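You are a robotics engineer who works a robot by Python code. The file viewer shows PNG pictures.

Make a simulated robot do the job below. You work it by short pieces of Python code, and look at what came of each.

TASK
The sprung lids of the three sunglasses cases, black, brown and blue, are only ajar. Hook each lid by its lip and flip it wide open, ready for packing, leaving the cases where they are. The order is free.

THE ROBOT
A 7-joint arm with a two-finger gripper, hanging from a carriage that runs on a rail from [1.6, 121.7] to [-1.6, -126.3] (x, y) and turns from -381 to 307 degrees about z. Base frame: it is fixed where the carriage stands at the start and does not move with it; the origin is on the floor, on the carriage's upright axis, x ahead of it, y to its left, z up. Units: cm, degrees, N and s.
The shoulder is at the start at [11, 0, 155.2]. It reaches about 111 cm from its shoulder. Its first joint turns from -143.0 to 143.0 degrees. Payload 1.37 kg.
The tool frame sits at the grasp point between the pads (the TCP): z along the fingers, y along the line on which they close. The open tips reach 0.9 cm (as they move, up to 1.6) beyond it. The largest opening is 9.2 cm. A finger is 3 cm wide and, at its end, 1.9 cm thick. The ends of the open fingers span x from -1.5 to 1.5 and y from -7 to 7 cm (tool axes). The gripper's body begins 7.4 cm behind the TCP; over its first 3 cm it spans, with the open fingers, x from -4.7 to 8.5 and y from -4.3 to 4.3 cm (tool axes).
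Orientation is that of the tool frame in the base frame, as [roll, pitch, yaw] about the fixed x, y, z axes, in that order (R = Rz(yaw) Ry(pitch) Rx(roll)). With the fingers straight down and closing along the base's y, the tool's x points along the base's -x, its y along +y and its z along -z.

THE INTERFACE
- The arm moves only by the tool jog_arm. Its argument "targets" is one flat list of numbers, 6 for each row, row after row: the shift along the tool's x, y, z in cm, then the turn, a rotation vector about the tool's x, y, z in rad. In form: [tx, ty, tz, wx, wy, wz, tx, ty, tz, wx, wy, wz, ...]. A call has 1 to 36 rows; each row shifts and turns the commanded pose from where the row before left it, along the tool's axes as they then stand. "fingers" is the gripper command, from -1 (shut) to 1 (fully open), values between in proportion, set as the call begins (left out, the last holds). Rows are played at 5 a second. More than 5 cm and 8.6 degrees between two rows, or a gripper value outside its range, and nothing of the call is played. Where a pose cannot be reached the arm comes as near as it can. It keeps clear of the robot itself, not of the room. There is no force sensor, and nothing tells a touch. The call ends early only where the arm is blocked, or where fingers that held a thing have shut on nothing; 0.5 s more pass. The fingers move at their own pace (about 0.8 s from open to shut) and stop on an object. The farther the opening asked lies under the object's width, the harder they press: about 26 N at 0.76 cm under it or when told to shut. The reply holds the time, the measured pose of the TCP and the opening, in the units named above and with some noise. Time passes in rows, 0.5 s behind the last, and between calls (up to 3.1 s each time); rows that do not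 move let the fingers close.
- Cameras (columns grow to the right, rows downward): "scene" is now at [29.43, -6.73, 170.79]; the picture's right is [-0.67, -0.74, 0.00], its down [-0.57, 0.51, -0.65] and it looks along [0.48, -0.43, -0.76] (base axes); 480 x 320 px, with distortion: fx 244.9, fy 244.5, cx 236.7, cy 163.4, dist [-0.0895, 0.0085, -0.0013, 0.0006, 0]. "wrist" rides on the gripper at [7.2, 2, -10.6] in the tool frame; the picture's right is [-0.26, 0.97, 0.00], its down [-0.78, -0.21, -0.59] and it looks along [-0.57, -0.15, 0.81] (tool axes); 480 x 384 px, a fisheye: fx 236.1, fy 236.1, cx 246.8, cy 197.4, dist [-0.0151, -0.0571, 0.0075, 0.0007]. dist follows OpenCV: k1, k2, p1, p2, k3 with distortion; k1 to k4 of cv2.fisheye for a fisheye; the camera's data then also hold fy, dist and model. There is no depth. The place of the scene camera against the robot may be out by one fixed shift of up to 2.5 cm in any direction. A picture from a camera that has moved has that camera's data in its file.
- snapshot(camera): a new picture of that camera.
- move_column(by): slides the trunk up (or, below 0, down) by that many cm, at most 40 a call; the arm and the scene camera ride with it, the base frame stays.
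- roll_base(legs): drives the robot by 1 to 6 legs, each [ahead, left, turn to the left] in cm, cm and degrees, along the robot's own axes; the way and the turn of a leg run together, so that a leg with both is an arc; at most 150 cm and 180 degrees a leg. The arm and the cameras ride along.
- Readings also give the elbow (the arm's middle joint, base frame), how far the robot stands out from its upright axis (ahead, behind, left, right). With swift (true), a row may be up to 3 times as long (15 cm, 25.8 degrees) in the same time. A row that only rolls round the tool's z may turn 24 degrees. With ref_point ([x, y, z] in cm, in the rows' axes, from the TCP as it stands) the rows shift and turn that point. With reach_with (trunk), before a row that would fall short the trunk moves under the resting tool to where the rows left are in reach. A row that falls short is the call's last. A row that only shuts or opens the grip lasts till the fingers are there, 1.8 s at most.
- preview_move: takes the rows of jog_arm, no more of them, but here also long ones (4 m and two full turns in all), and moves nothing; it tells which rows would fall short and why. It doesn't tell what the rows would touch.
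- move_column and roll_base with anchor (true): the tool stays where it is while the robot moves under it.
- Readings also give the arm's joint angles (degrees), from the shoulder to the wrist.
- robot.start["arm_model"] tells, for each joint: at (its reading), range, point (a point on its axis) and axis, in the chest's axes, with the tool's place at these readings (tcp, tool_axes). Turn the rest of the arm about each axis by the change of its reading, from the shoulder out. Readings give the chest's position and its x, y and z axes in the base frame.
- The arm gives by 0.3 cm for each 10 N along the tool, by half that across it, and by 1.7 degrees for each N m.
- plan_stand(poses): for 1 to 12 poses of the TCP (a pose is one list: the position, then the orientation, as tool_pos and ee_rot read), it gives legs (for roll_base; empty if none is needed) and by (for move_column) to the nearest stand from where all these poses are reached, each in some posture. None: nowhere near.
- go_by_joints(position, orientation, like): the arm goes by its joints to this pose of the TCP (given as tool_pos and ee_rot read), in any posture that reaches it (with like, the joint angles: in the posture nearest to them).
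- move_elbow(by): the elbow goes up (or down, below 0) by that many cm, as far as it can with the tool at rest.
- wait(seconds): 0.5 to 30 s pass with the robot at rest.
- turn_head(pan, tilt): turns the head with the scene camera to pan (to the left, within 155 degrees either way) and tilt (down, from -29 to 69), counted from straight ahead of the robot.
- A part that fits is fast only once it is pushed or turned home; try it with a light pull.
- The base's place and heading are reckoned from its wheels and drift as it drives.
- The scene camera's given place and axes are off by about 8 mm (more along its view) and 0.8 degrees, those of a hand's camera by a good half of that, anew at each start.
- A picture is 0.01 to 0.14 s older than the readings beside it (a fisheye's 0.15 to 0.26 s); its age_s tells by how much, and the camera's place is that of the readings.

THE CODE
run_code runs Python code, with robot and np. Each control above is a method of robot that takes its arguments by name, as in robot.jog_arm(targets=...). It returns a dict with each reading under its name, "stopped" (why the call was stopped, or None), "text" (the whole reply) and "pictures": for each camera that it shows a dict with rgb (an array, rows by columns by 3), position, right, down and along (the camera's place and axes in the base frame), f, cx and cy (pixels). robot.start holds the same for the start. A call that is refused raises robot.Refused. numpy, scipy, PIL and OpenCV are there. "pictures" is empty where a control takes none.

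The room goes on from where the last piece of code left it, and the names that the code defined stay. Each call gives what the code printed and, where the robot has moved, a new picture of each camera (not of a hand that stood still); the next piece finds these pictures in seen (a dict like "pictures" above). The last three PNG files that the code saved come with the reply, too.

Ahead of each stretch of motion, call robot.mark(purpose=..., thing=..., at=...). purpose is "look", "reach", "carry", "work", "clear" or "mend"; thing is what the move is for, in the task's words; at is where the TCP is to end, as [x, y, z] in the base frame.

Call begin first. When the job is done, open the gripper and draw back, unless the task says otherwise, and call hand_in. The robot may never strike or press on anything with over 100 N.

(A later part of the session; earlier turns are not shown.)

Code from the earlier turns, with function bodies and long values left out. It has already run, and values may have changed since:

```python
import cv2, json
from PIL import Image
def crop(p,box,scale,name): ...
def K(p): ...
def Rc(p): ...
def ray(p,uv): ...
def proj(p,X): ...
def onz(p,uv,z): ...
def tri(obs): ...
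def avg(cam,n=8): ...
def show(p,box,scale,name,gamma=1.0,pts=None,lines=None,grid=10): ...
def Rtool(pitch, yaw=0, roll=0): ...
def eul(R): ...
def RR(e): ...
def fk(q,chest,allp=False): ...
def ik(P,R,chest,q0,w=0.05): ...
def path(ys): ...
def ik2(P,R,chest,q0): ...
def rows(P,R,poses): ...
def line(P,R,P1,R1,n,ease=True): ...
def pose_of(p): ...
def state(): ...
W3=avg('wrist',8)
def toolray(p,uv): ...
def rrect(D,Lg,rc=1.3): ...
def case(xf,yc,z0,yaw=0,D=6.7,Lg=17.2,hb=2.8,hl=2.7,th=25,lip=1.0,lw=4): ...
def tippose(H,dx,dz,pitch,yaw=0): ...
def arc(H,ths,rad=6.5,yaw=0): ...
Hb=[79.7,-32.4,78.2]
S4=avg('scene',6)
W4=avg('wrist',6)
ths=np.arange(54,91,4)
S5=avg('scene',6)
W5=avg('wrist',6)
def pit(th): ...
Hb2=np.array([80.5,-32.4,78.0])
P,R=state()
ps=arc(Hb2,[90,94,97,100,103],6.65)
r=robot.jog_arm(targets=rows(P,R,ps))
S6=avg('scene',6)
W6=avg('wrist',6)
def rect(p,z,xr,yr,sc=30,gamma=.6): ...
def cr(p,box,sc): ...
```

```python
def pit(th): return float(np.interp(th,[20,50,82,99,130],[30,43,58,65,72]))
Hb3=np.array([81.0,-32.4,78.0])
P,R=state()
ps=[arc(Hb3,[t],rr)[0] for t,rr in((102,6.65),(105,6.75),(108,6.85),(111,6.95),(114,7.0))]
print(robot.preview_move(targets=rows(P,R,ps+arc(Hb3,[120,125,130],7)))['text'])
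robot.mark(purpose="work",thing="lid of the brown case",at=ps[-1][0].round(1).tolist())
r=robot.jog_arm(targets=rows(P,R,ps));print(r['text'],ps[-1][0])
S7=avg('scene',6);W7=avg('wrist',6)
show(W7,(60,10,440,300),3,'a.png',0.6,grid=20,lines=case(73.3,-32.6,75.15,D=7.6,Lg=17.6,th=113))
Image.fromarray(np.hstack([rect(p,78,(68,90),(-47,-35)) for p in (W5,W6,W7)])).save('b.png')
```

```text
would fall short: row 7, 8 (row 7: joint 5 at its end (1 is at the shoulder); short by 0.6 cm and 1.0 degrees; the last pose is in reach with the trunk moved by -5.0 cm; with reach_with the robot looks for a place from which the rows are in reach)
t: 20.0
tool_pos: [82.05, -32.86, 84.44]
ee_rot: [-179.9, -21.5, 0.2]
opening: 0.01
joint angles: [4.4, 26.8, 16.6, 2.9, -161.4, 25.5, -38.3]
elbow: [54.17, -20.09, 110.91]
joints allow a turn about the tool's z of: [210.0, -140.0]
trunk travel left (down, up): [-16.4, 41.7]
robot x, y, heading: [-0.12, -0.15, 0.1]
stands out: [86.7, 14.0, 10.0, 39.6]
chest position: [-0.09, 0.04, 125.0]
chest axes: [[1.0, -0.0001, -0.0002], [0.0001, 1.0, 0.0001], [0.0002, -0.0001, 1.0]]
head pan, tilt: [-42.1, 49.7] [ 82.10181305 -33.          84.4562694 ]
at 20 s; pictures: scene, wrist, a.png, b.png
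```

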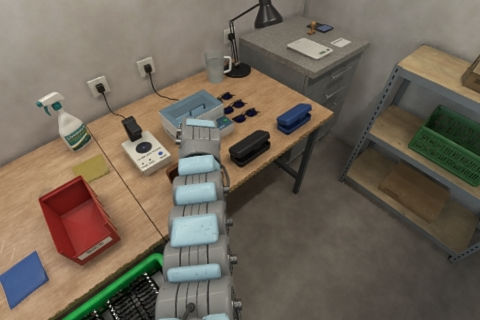

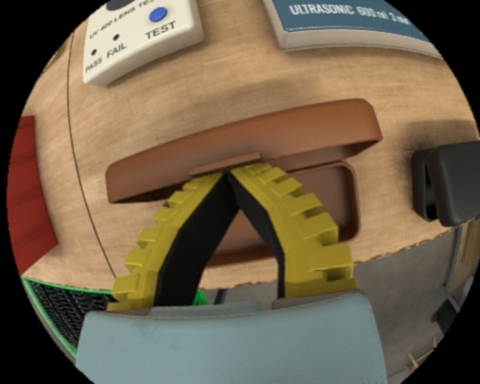

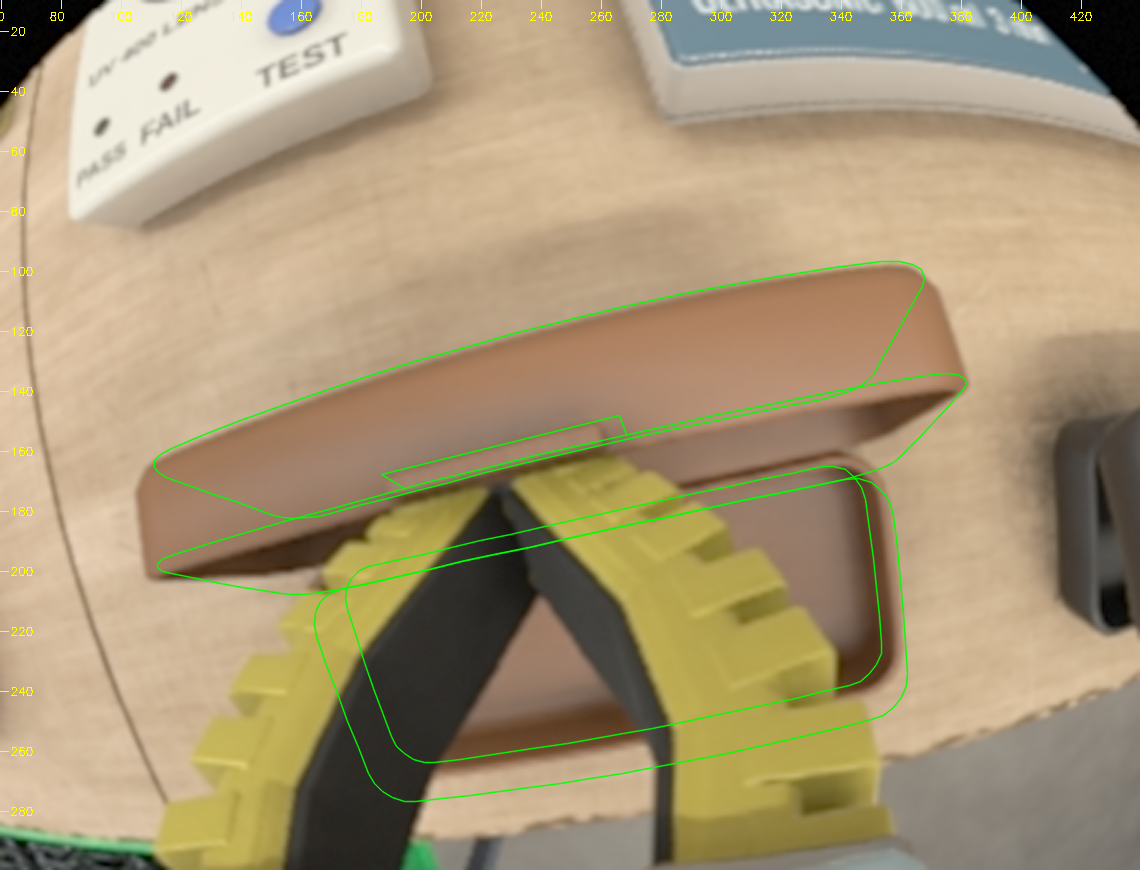

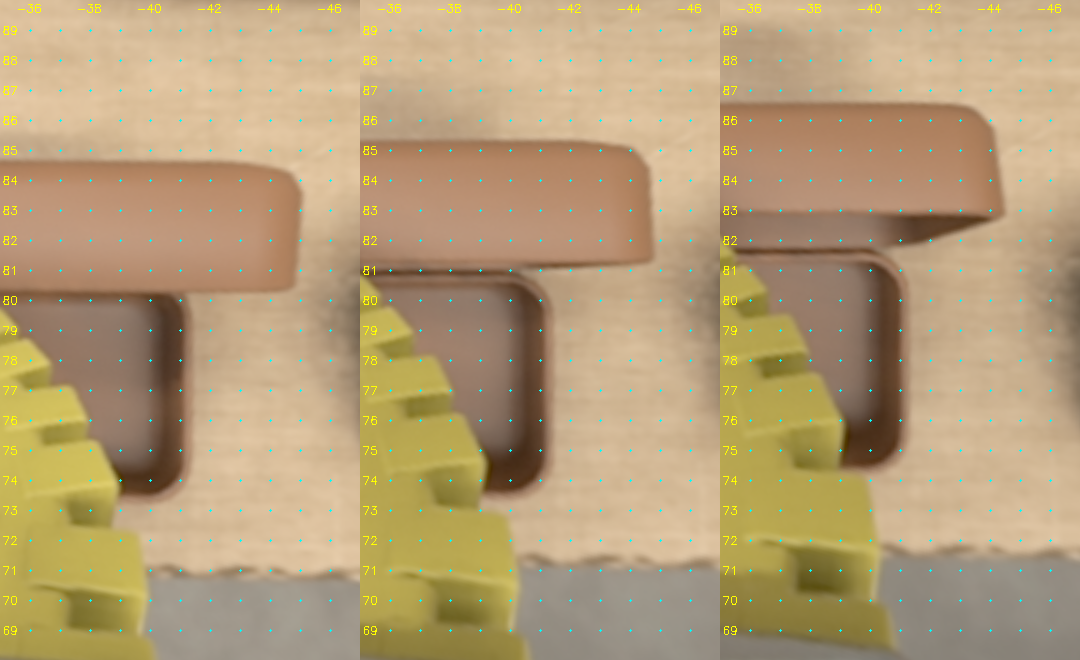

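```python
P,R=state()
ps=line(P,R,*tippose(Hb3,-2.0,7.0,56),6)
robot.mark(purpose="clear",thing="lid of the brown case",at=ps[-1][0].round(1).tolist())
r=robot.jog_arm(targets=rows(P,R,ps));print(r['text'],ps[-1][0])
S8=avg('scene',6);W8=avg('wrist',6)
show(W8,(60,10,440,300),3,'a.png',0.6,grid=20,lines=case(74.2,-32.6,75.15,D=7.5,Lg=17.6,th=105))
Image.fromarray(np.hstack([rect(p,78,(68,90),(-47,-35)) for p in (W6,W7,W8)])).save('b.png')
```

```text
t: 21.8
tool_pos: [77.26, -33.02, 84.72]
ee_rot: [179.7, -34.0, 0.1]
opening: 0.01
joint angles: [-6.9, 16.2, 30.8, 11.9, -124.6, 26.9, -30.6]
elbow: [43.62, -22.03, 102.49]
joints allow a turn about the tool's z of: [210.0, -140.0]
trunk travel left (down, up): [-16.4, 41.7]
robot x, y, heading: [-0.12, -0.15, 0.1]
stands out: [79.3, 14.0, 10.0, 39.3]
chest position: [-0.0, 0.04, 124.86]
chest axes: [[1.0, 0.0, 0.0], [0.0, 1.0, -0.0001], [0.0, 0.0001, 1.0]]
head pan, tilt: [-42.1, 49.7] [ 77.28210485 -33.          84.68561766]
at 22 s; pictures: scene, wrist, a.png, b.png
```

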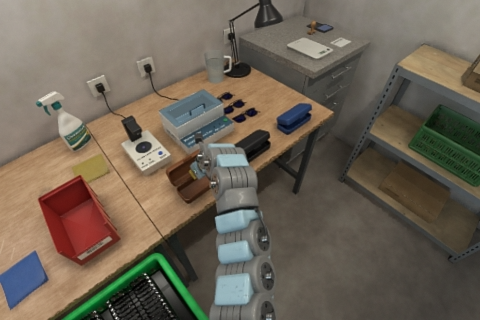

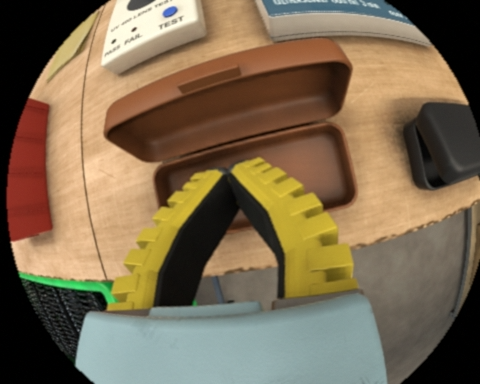

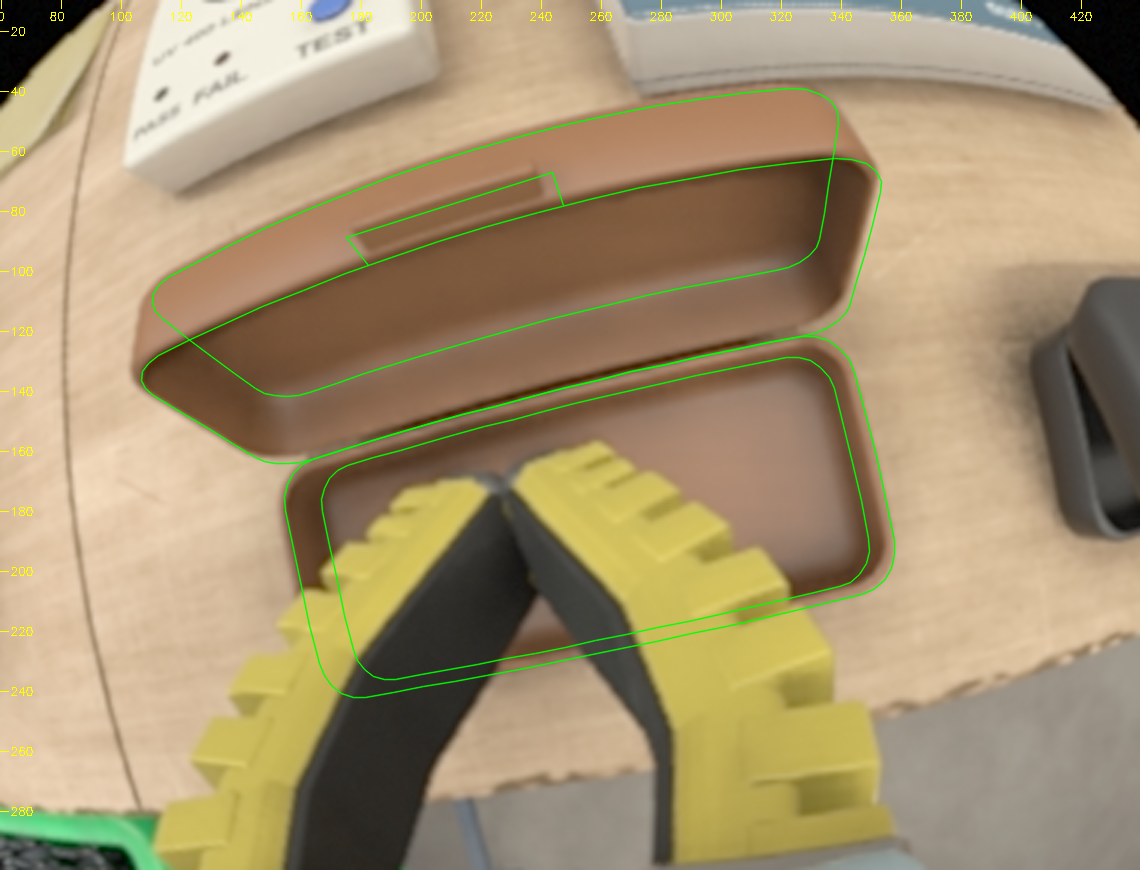

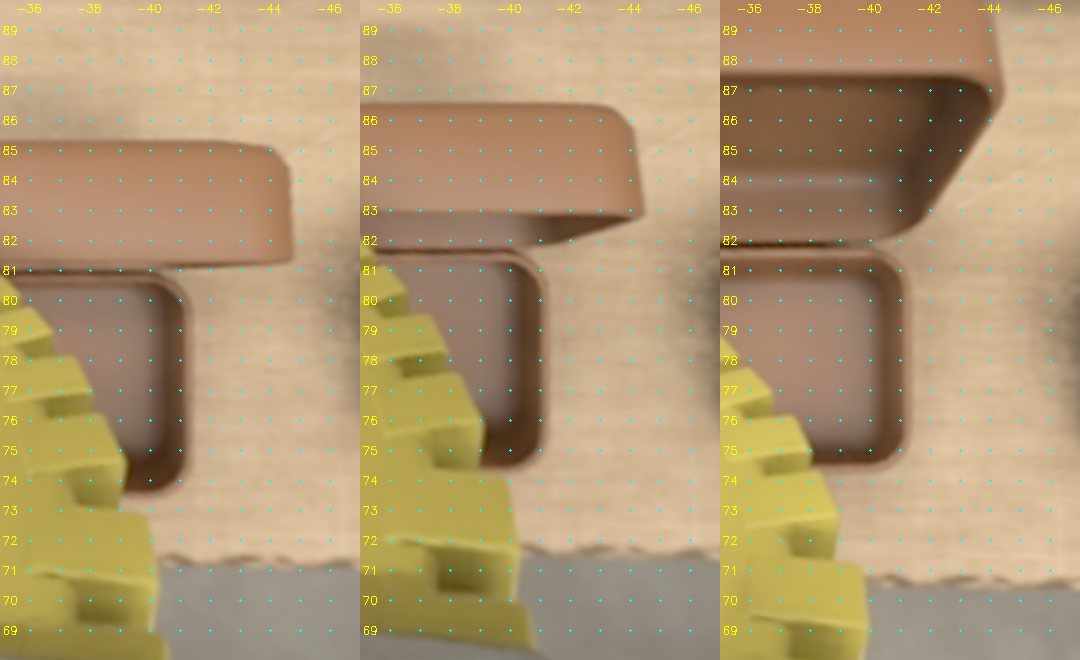

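```python
P,R=state()
ps=line(P,R,[67.5,-33,81.0],Rtool(26),9)
robot.mark(purpose="clear",thing="lid of the brown case",at=[67.5,-33,81.0])
r=robot.jog_arm(targets=rows(P,R,ps));print(r['stopped'],r['tool_pos'],r['joint angles'])
S9=avg('scene',6);W9=avg('wrist',6)
robot.mark(purpose="reach",thing="lip of the black case's lid",at=[67.2,-58.2,81.0])
r=robot.roll_base(legs=[[-0.33,-25.2,0]]);print(r['text'])
S10=avg('scene',8);W10=avg('wrist',8)
CS=dict(D=7.5,Lg=17.5,hb=2.85,hl=3.0)
show(W10,(100,30,400,220),4,'a.png',0.45,grid=20,lines=case(74.25,-57.6,75.15,th=23,**CS))
show(W3,(100,30,400,220),4,'b.png',0.6,grid=20,lines=case(73.3,-32.5,75.15,th=23,**CS))
show(S10,(90,110,290,270),5,'c.png',0.5)
```

```text
None [67.61, -33.13, 81.03] [19.6, 4.4, 26.8, 21.8, -97.6, 14.5, -31.9]
t: 26.2
tool_pos: [67.19, -58.14, 80.87]
ee_rot: [-179.2, -63.7, -0.7]
opening: 0.01
joint angles: [19.6, 4.4, 26.8, 21.8, -97.6, 14.5, -32.0]
elbow: [23.26, -50.81, 89.39]
trunk travel left (down, up): [-16.4, 41.7]
robot x, y, heading: [-0.21, -25.53, -0.0]
stands out: [69.6, 14.0, 10.0, 39.4]
chest position: [-0.35, -25.18, 124.67]
chest axes: [[1.0, 0.0, 0.0001], [0.0, 1.0, 0.0], [-0.0001, 0.0, 1.0]]
head pan, tilt: [-42.1, 49.7]
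at 26 s; pictures: scene, wrist, a.png, b.png, c.png
```

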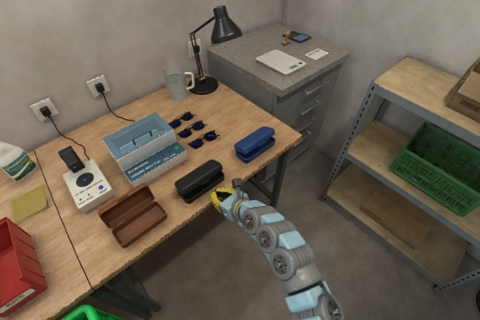

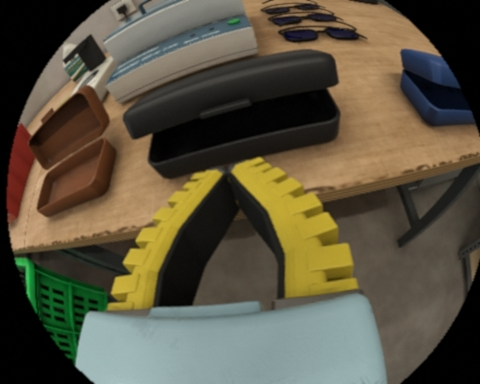

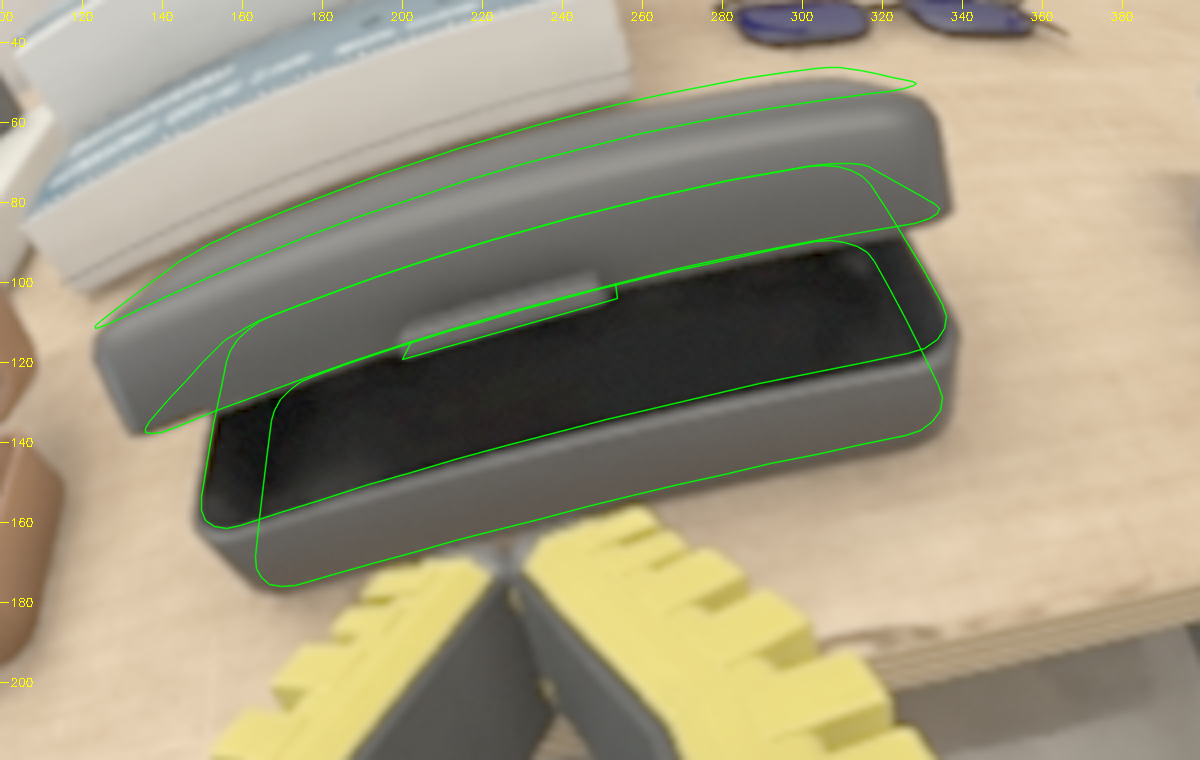

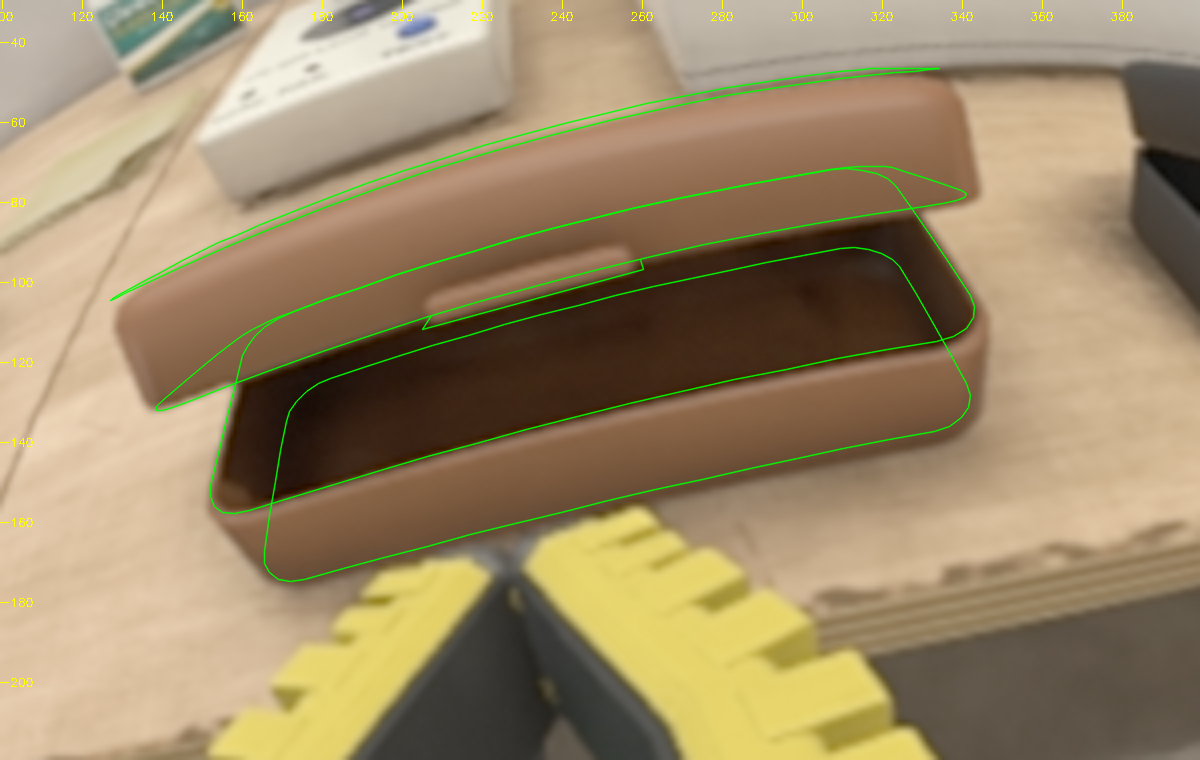

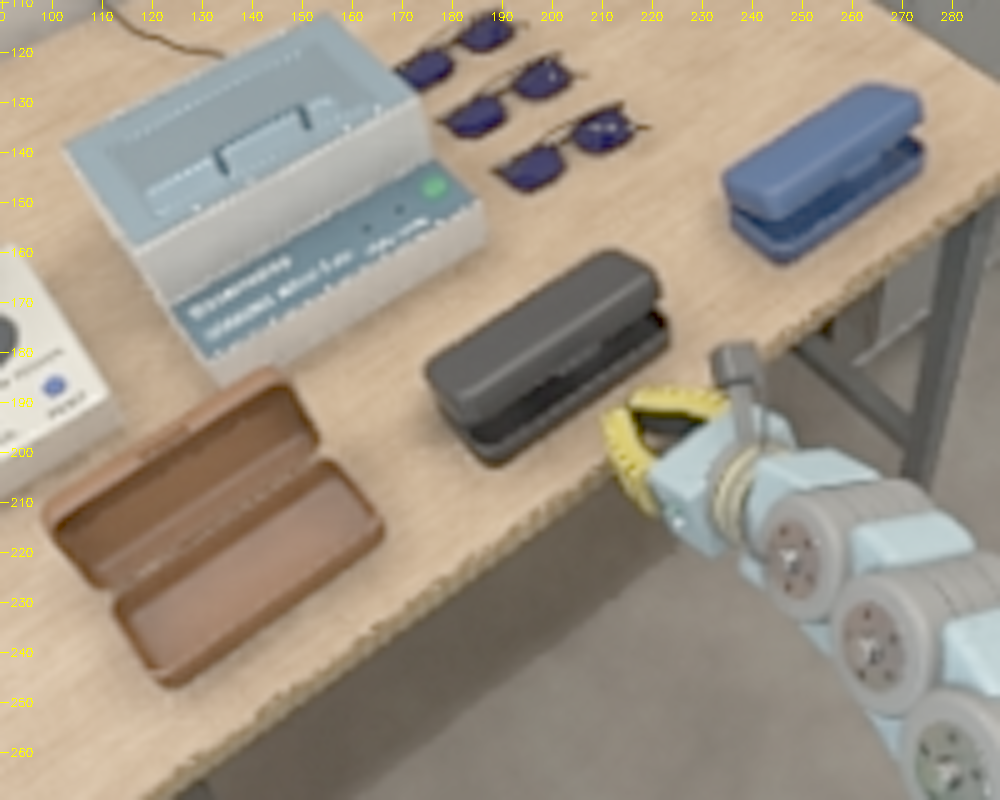

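```python
def pit(th): return float(np.interp(th,[20,50,85,105],[30,44,58,64]))
def rad(th): return float(np.interp(th,[20,45,105],[7.65,7.45,7.25]))
def flip(H,P,R,yaw=0,end=104):
    ps=line(P,R,*tippose(H,-9.4,2.5,29,yaw),4,ease=False)+[tippose(H,-8.6,2.5,30,yaw),tippose(H,-7.9,2.5,30,yaw),tippose(H,-7.35,2.6,30,yaw)]
    ths=[22,25,29,33,38,43,48,53,58,63,68,73,78,83,88,92,96,99,102,end]
    return ps+[arc(H,[t],rad(t),yaw)[0] for t in ths]
Hk=np.array([81.9,-57.5,78.0])
P,R=pose_of(W10)
ps=flip(Hk,P,R);tg=rows(P,R,ps)
pv=robot.preview_move(targets=tg)['text'];print(pv)
if pv.startswith('every'):
    robot.mark(purpose="work",thing="lid of the black case",at=ps[-1][0].round(1).tolist())
    r=robot.jog_arm(targets=tg);print(r['text'],ps[-1][0])
    S11=avg('scene',6);W11=avg('wrist',6)
    show(W11,(60,10,440,300),3,'a.png',0.45,grid=20,lines=case(74.25,-57.6,75.15,th=105,**CS))
    Image.fromarray(rect(W11,78,(68,90),(-72,-44),gamma=.45)).save('b.png')
```

```text
every row is in reach
t: 32.1
tool_pos: [81.62, -58.06, 85.04]
ee_rot: [179.7, -26.5, 0.4]
opening: 0.01
joint angles: [-1.6, 24.6, 21.5, 5.2, -152.6, 25.9, -39.3]
elbow: [51.53, -44.76, 108.4]
joints allow a turn about the tool's z of: [220.0, -140.0]
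trunk travel left (down, up): [-16.4, 41.7]
robot x, y, heading: [-0.22, -25.58, -0.0]
stands out: [85.4, 14.0, 10.0, 39.6]
chest position: [-0.36, -25.23, 124.67]
chest axes: [[1.0, 0.0, -0.0001], [0.0, 1.0, 0.0], [0.0001, 0.0, 1.0]]
head pan, tilt: [-42.1, 49.7] [ 81.91021203 -58.1         84.95650493]
at 32 s; pictures: scene, wrist, a.png, b.png
```

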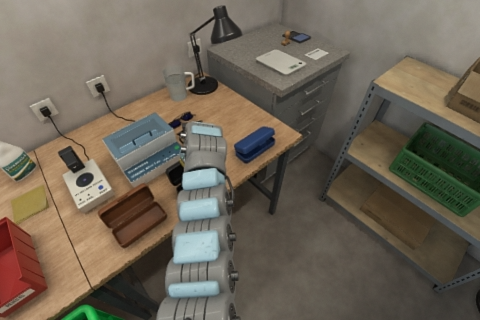

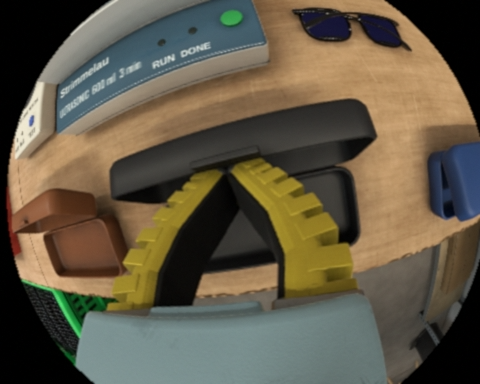

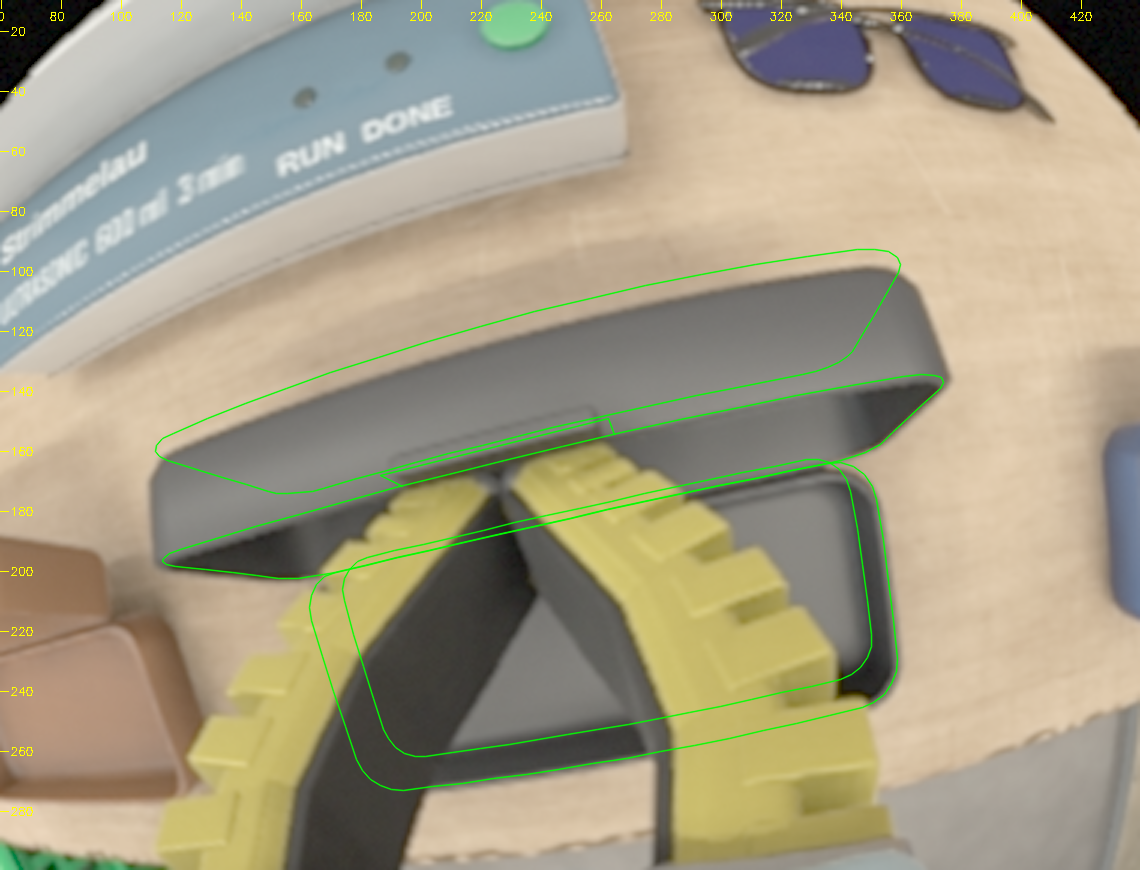

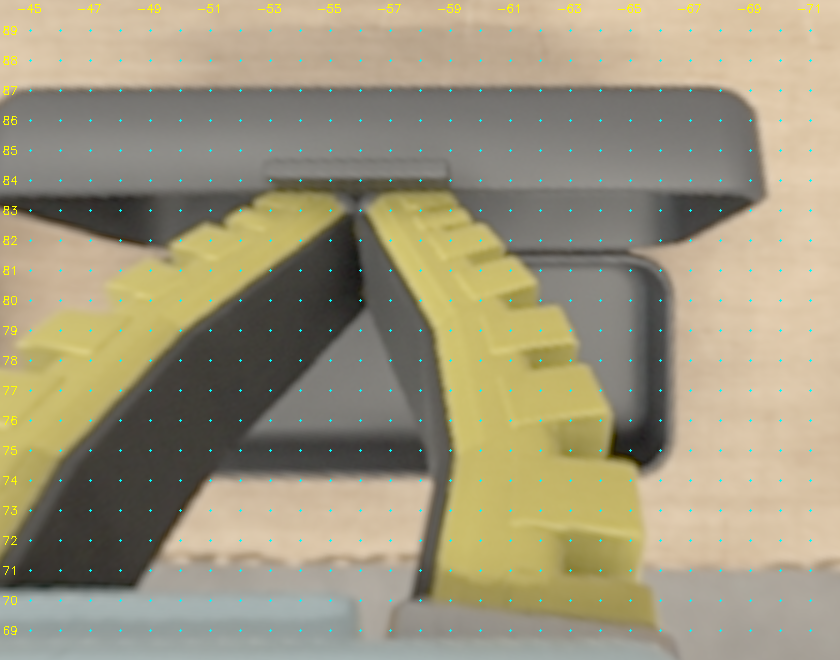

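```python
print([onz(S10,uv,75).round(1) for uv in [(188,203.5),(225.5,178),(246,163.5),(276.5,143)]])
P,R=ps[-1]
ps=line(P,R,[67.3,-58.1,81.0],Rtool(26),11)
ps=[(p+np.array([0,0,1.2*np.sin(np.pi*(i+1)/11)]),r_) for i,(p,r_) in enumerate(ps)]
robot.mark(purpose="clear",thing="lid of the black case",at=[67.3,-58.1,81.0])
r=robot.jog_arm(targets=rows(P,R,ps));print(r['stopped'],r['tool_pos'],r['joint angles'])
W12=avg('wrist',6)
robot.mark(purpose="reach",thing="lip of the blue case's lid",at=[66.9,-86,81.0])
r=robot.roll_base(legs=[[-0.36,-27.9,0]]);print(r['text'])
S13=avg('scene',8);W13=avg('wrist',8)
show(W13,(100,30,400,220),4,'a.png',0.5,grid=20,lines=case(73.95,-85.5,75.15,th=23,**CS))
show(W12,(100,0,400,220),4,'b.png',0.45,grid=20,lines=case(74.25,-57.6,75.15,th=105,**CS))
show(S13,(20,110,290,320),4,'c.png',0.5,grid=20)
```

```text
[array([ 73.3, -48.9,  75. ]), array([ 73. , -65.8,  75. ]), array([ 73. , -76.5,  75. ]), array([ 72.6, -94. ,  75. ])]
None [67.15, -58.02, 81.3] [19.0, 4.3, 27.4, 21.7, -96.1, 14.2, -32.8]
t: 36.9
tool_pos: [66.67, -86.09, 81.11]
ee_rot: [179.9, -63.9, 0.3]
opening: 0.01
joint angles: [19.0, 4.3, 27.4, 21.7, -96.1, 14.3, -32.9]
elbow: [22.44, -78.62, 89.88]
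trunk travel left (down, up): [-16.4, 41.7]
robot x, y, heading: [-0.55, -52.59, -0.5]
stands out: [69.5, 14.0, 10.0, 39.4]
chest position: [-0.65, -52.84, 124.74]
chest axes: [[1.0, -0.0055, 0.0001], [0.0055, 1.0, -0.0002], [-0.0001, 0.0002, 1.0]]
head pan, tilt: [-42.1, 49.7]
at 37 s; pictures: scene, wrist, a.png, b.png, c.png
```

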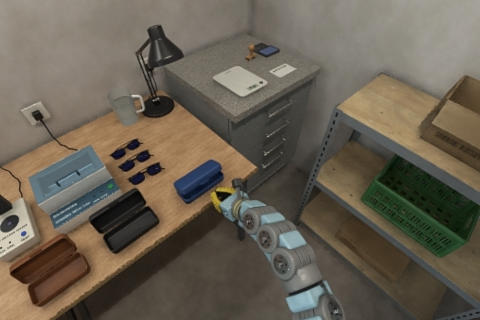

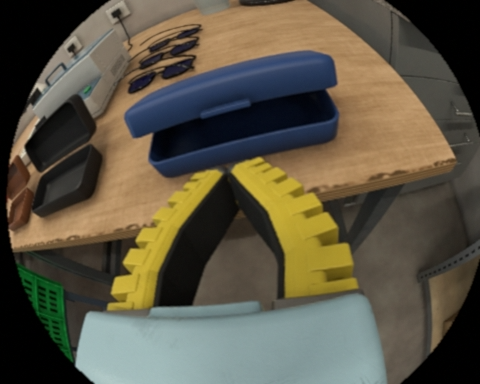

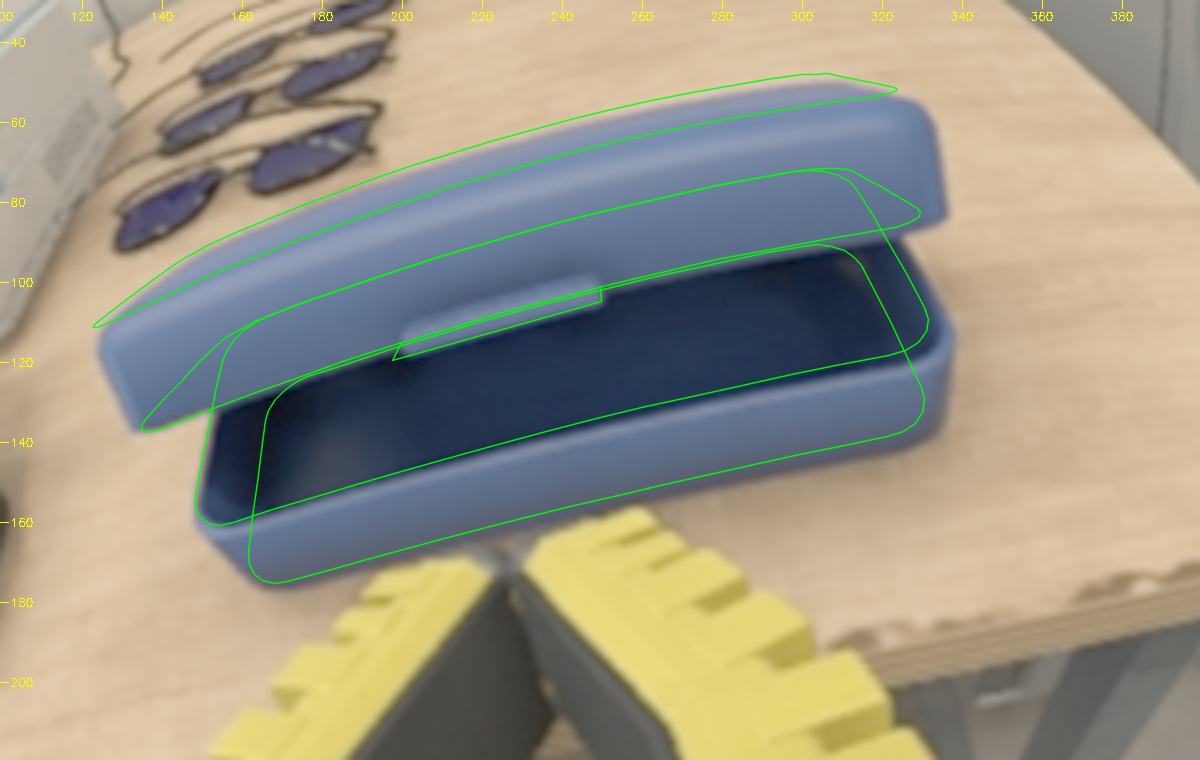

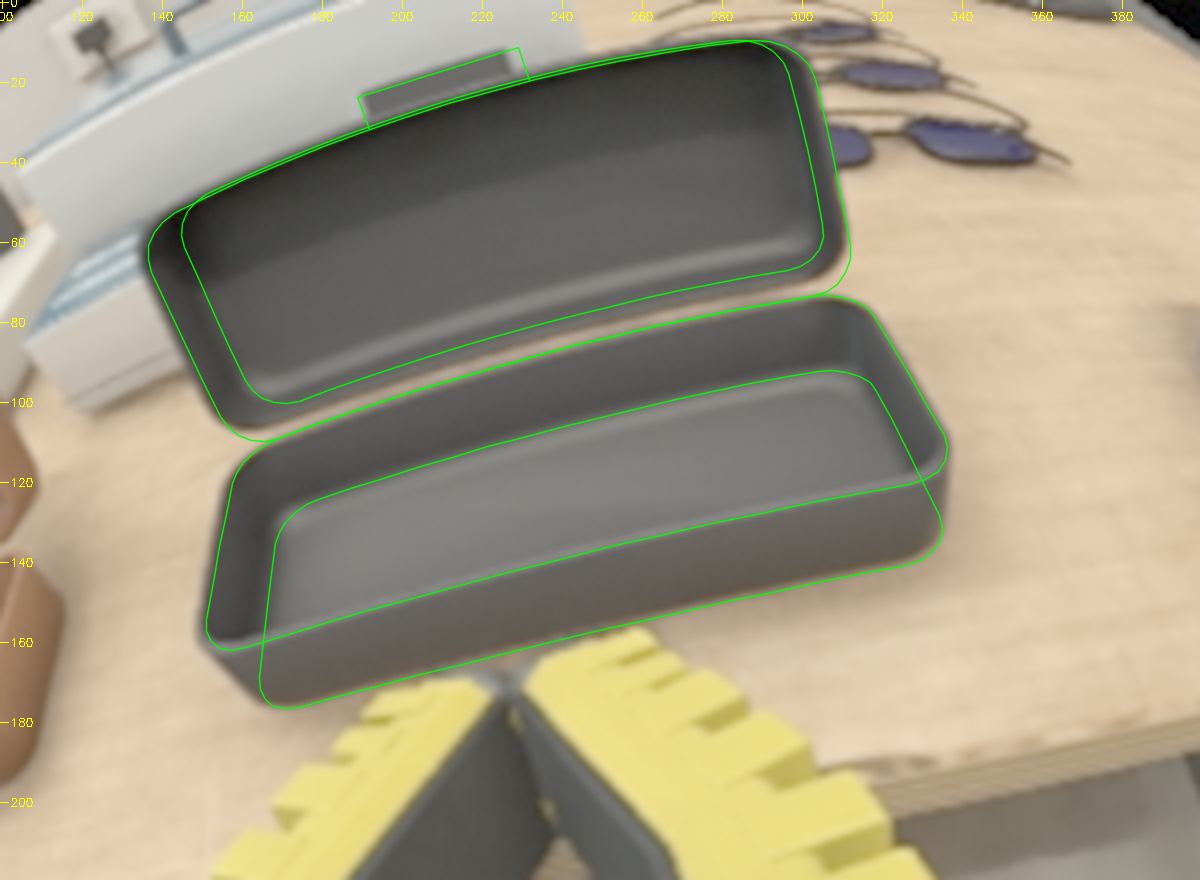

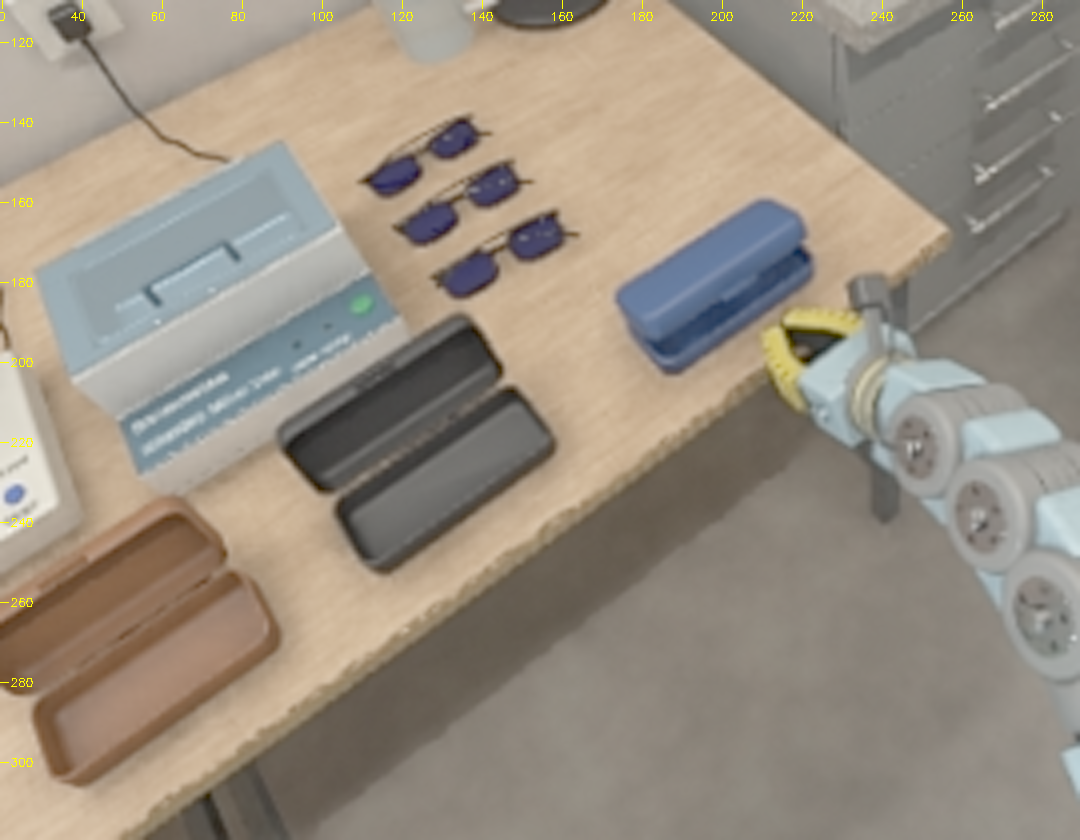

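```python
Hu=np.array([81.5,-85.65,78.0])
P,R=pose_of(W13);print(P)
ps=flip(Hu,P,R,end=103.5);tg=rows(P,R,ps)
pv=robot.preview_move(targets=tg)['text'];print(pv)
if pv.startswith('every'):
    robot.mark(purpose="work",thing="lid of the blue case",at=ps[-1][0].round(1).tolist())
    r=robot.jog_arm(targets=tg);print(r['text'],ps[-1][0])
    S14=avg('scene',6);W14=avg('wrist',6)
    show(W14,(60,10,440,300),3,'a.png',0.5,grid=20,lines=case(73.88,-85.7,75.15,th=105,**CS))
    Image.fromarray(rect(W14,78,(68,90),(-100,-72),gamma=.5)).save('b.png')
```

```text
[ 66.72364885 -86.32817418  81.11498673]
every row is in reach
t: 42.8
tool_pos: [81.29, -86.23, 84.92]
ee_rot: [179.8, -26.6, 0.2]
opening: 0.01
joint angles: [-0.5, 24.4, 20.8, 5.5, -152.4, 26.1, -38.9]
elbow: [51.38, -73.09, 108.14]
joints allow a turn about the tool's z of: [220.0, -140.0]
trunk travel left (down, up): [-16.4, 41.7]
robot x, y, heading: [-0.65, -53.01, -0.2]
stands out: [85.6, 14.0, 10.0, 39.6]
chest position: [-0.66, -52.89, 124.75]
chest axes: [[1.0, -0.0055, 0.0], [0.0055, 1.0, 0.0], [0.0, 0.0, 1.0]]
head pan, tilt: [-42.1, 49.7] [ 81.44933701 -86.25        84.96860349]
at 43 s; pictures: scene, wrist, a.png, b.png
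```

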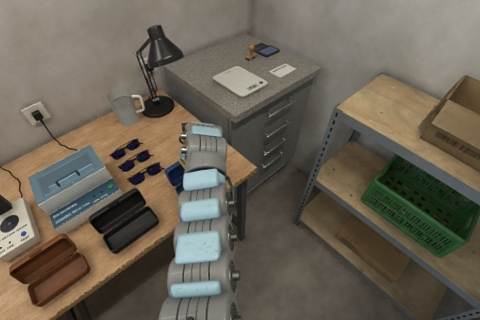

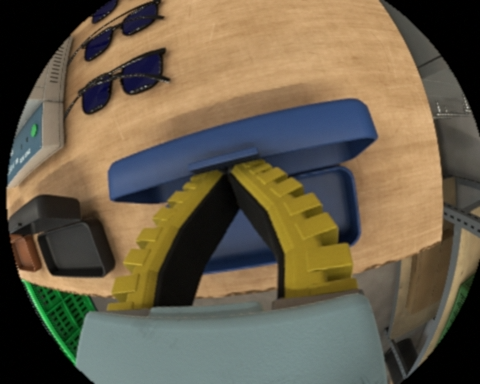

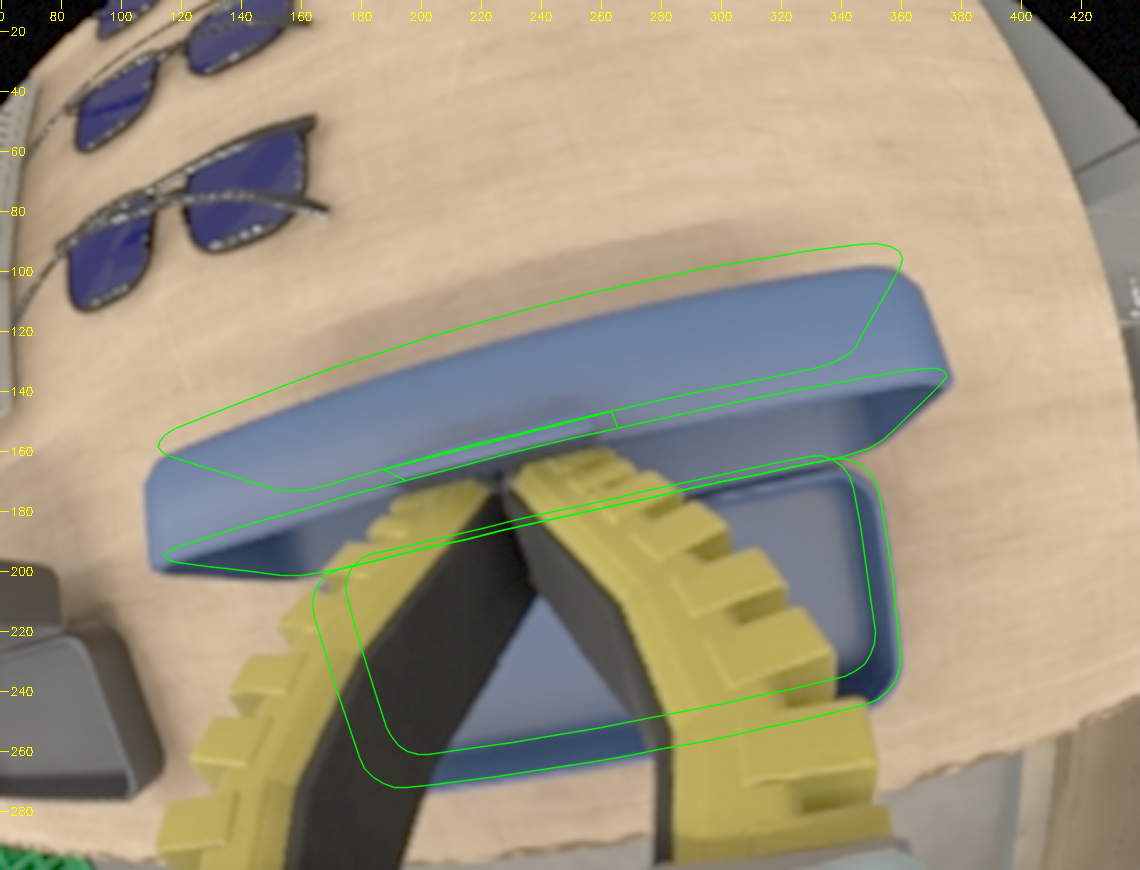

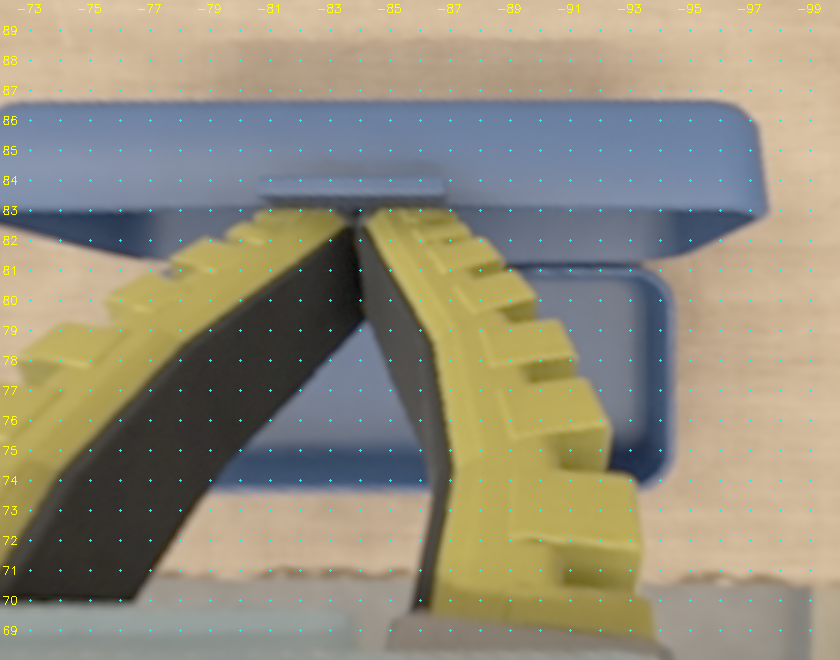

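```python
P,R=ps[-1]
ps=line(P,R,[59,-86.2,90],Rtool(30),12,ease=False)
robot.mark(purpose="clear",thing="lid of the blue case",at=[59,-86.2,90])
r=robot.jog_arm(targets=rows(P,R,ps[:3]))
r=robot.jog_arm(targets=rows(*ps[2],ps[3:]),fingers=1);print(r['text'])
S15=avg('scene',8);W15=avg('wrist',8)
show(W15,(30,0,360,220),4,'a.png',0.5,grid=20,lines=case(73.88,-85.7,75.15,th=105,**CS)+case(74.25,-57.6,75.15,th=105,**CS))
show(S15,(0,110,290,320),4,'c.png',0.6,grid=20)
```

```text
t: 46.5
tool_pos: [59.07, -86.16, 89.95]
ee_rot: [179.9, -60.0, 0.4]
opening: 9.19
joint angles: [40.9, 5.3, 28.4, 29.1, -97.5, 20.3, -16.3]
elbow: [16.73, -81.37, 94.54]
joints allow a turn about the tool's z of: [220.0, -150.0]
trunk travel left (down, up): [-16.4, 41.7]
robot x, y, heading: [-0.65, -53.01, -0.2]
stands out: [61.8, 14.0, 10.9, 40.0]
chest position: [-0.7, -52.93, 124.89]
chest axes: [[1.0, -0.0055, 0.0], [0.0055, 1.0, 0.0], [0.0, 0.0, 1.0]]
head pan, tilt: [-42.1, 49.7]
at 47 s; pictures: scene, wrist, a.png, c.png
```

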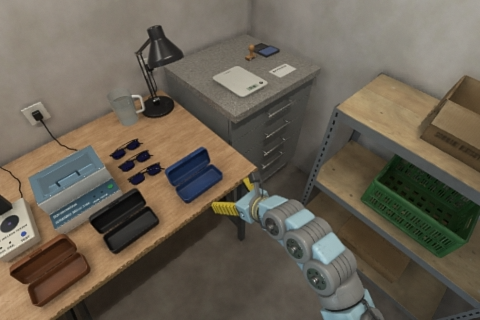

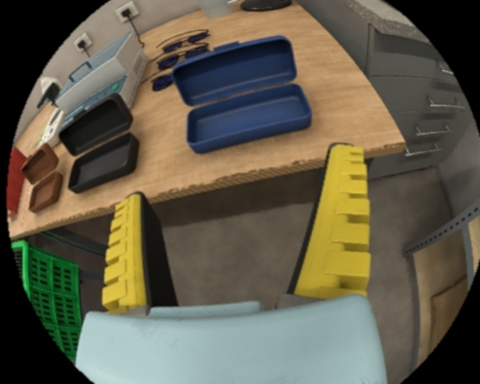

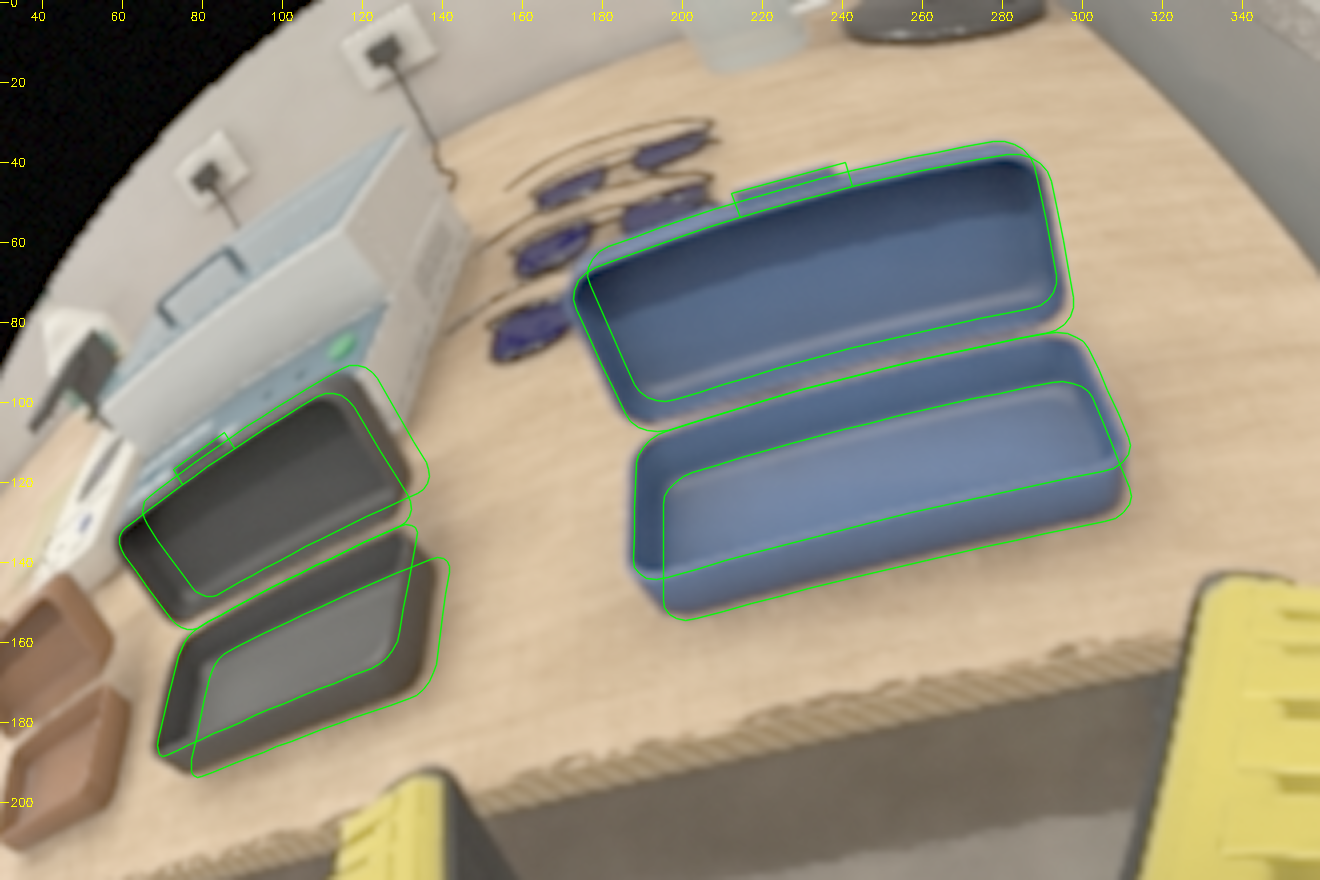

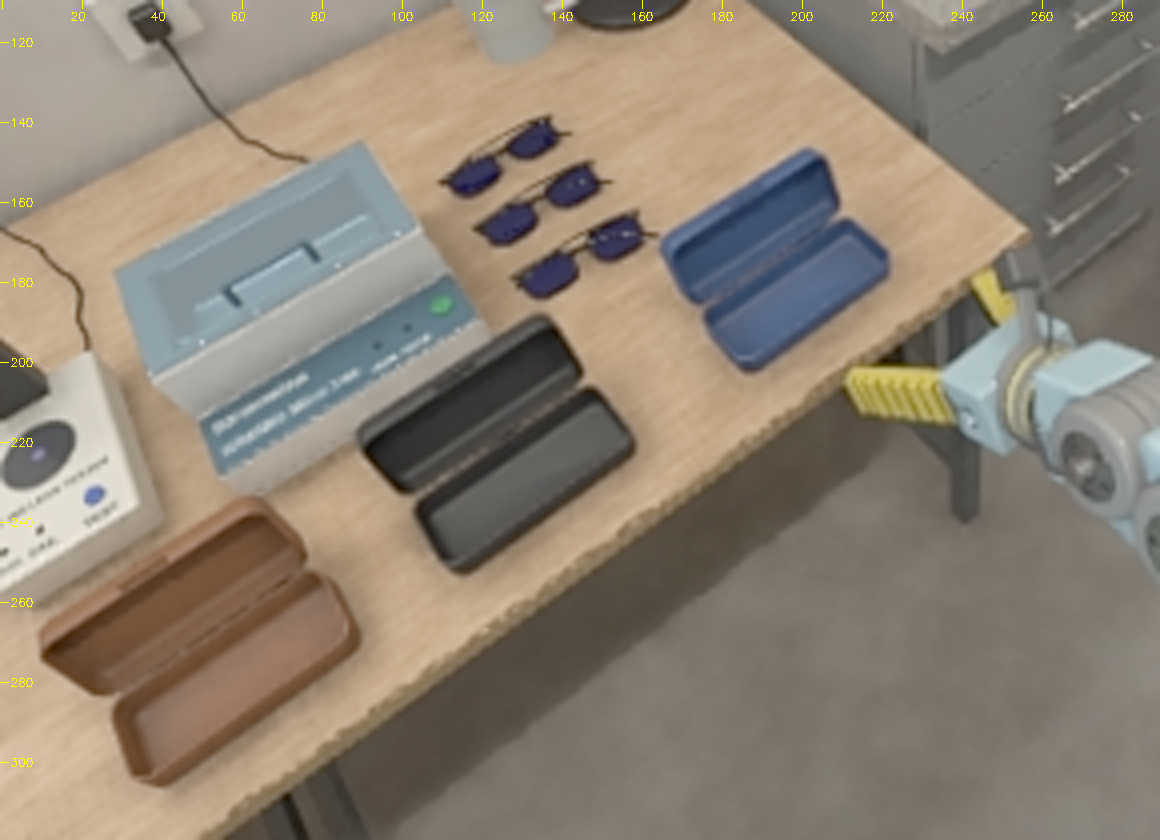

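Request:
hand_in()

```text
Handed in.
```

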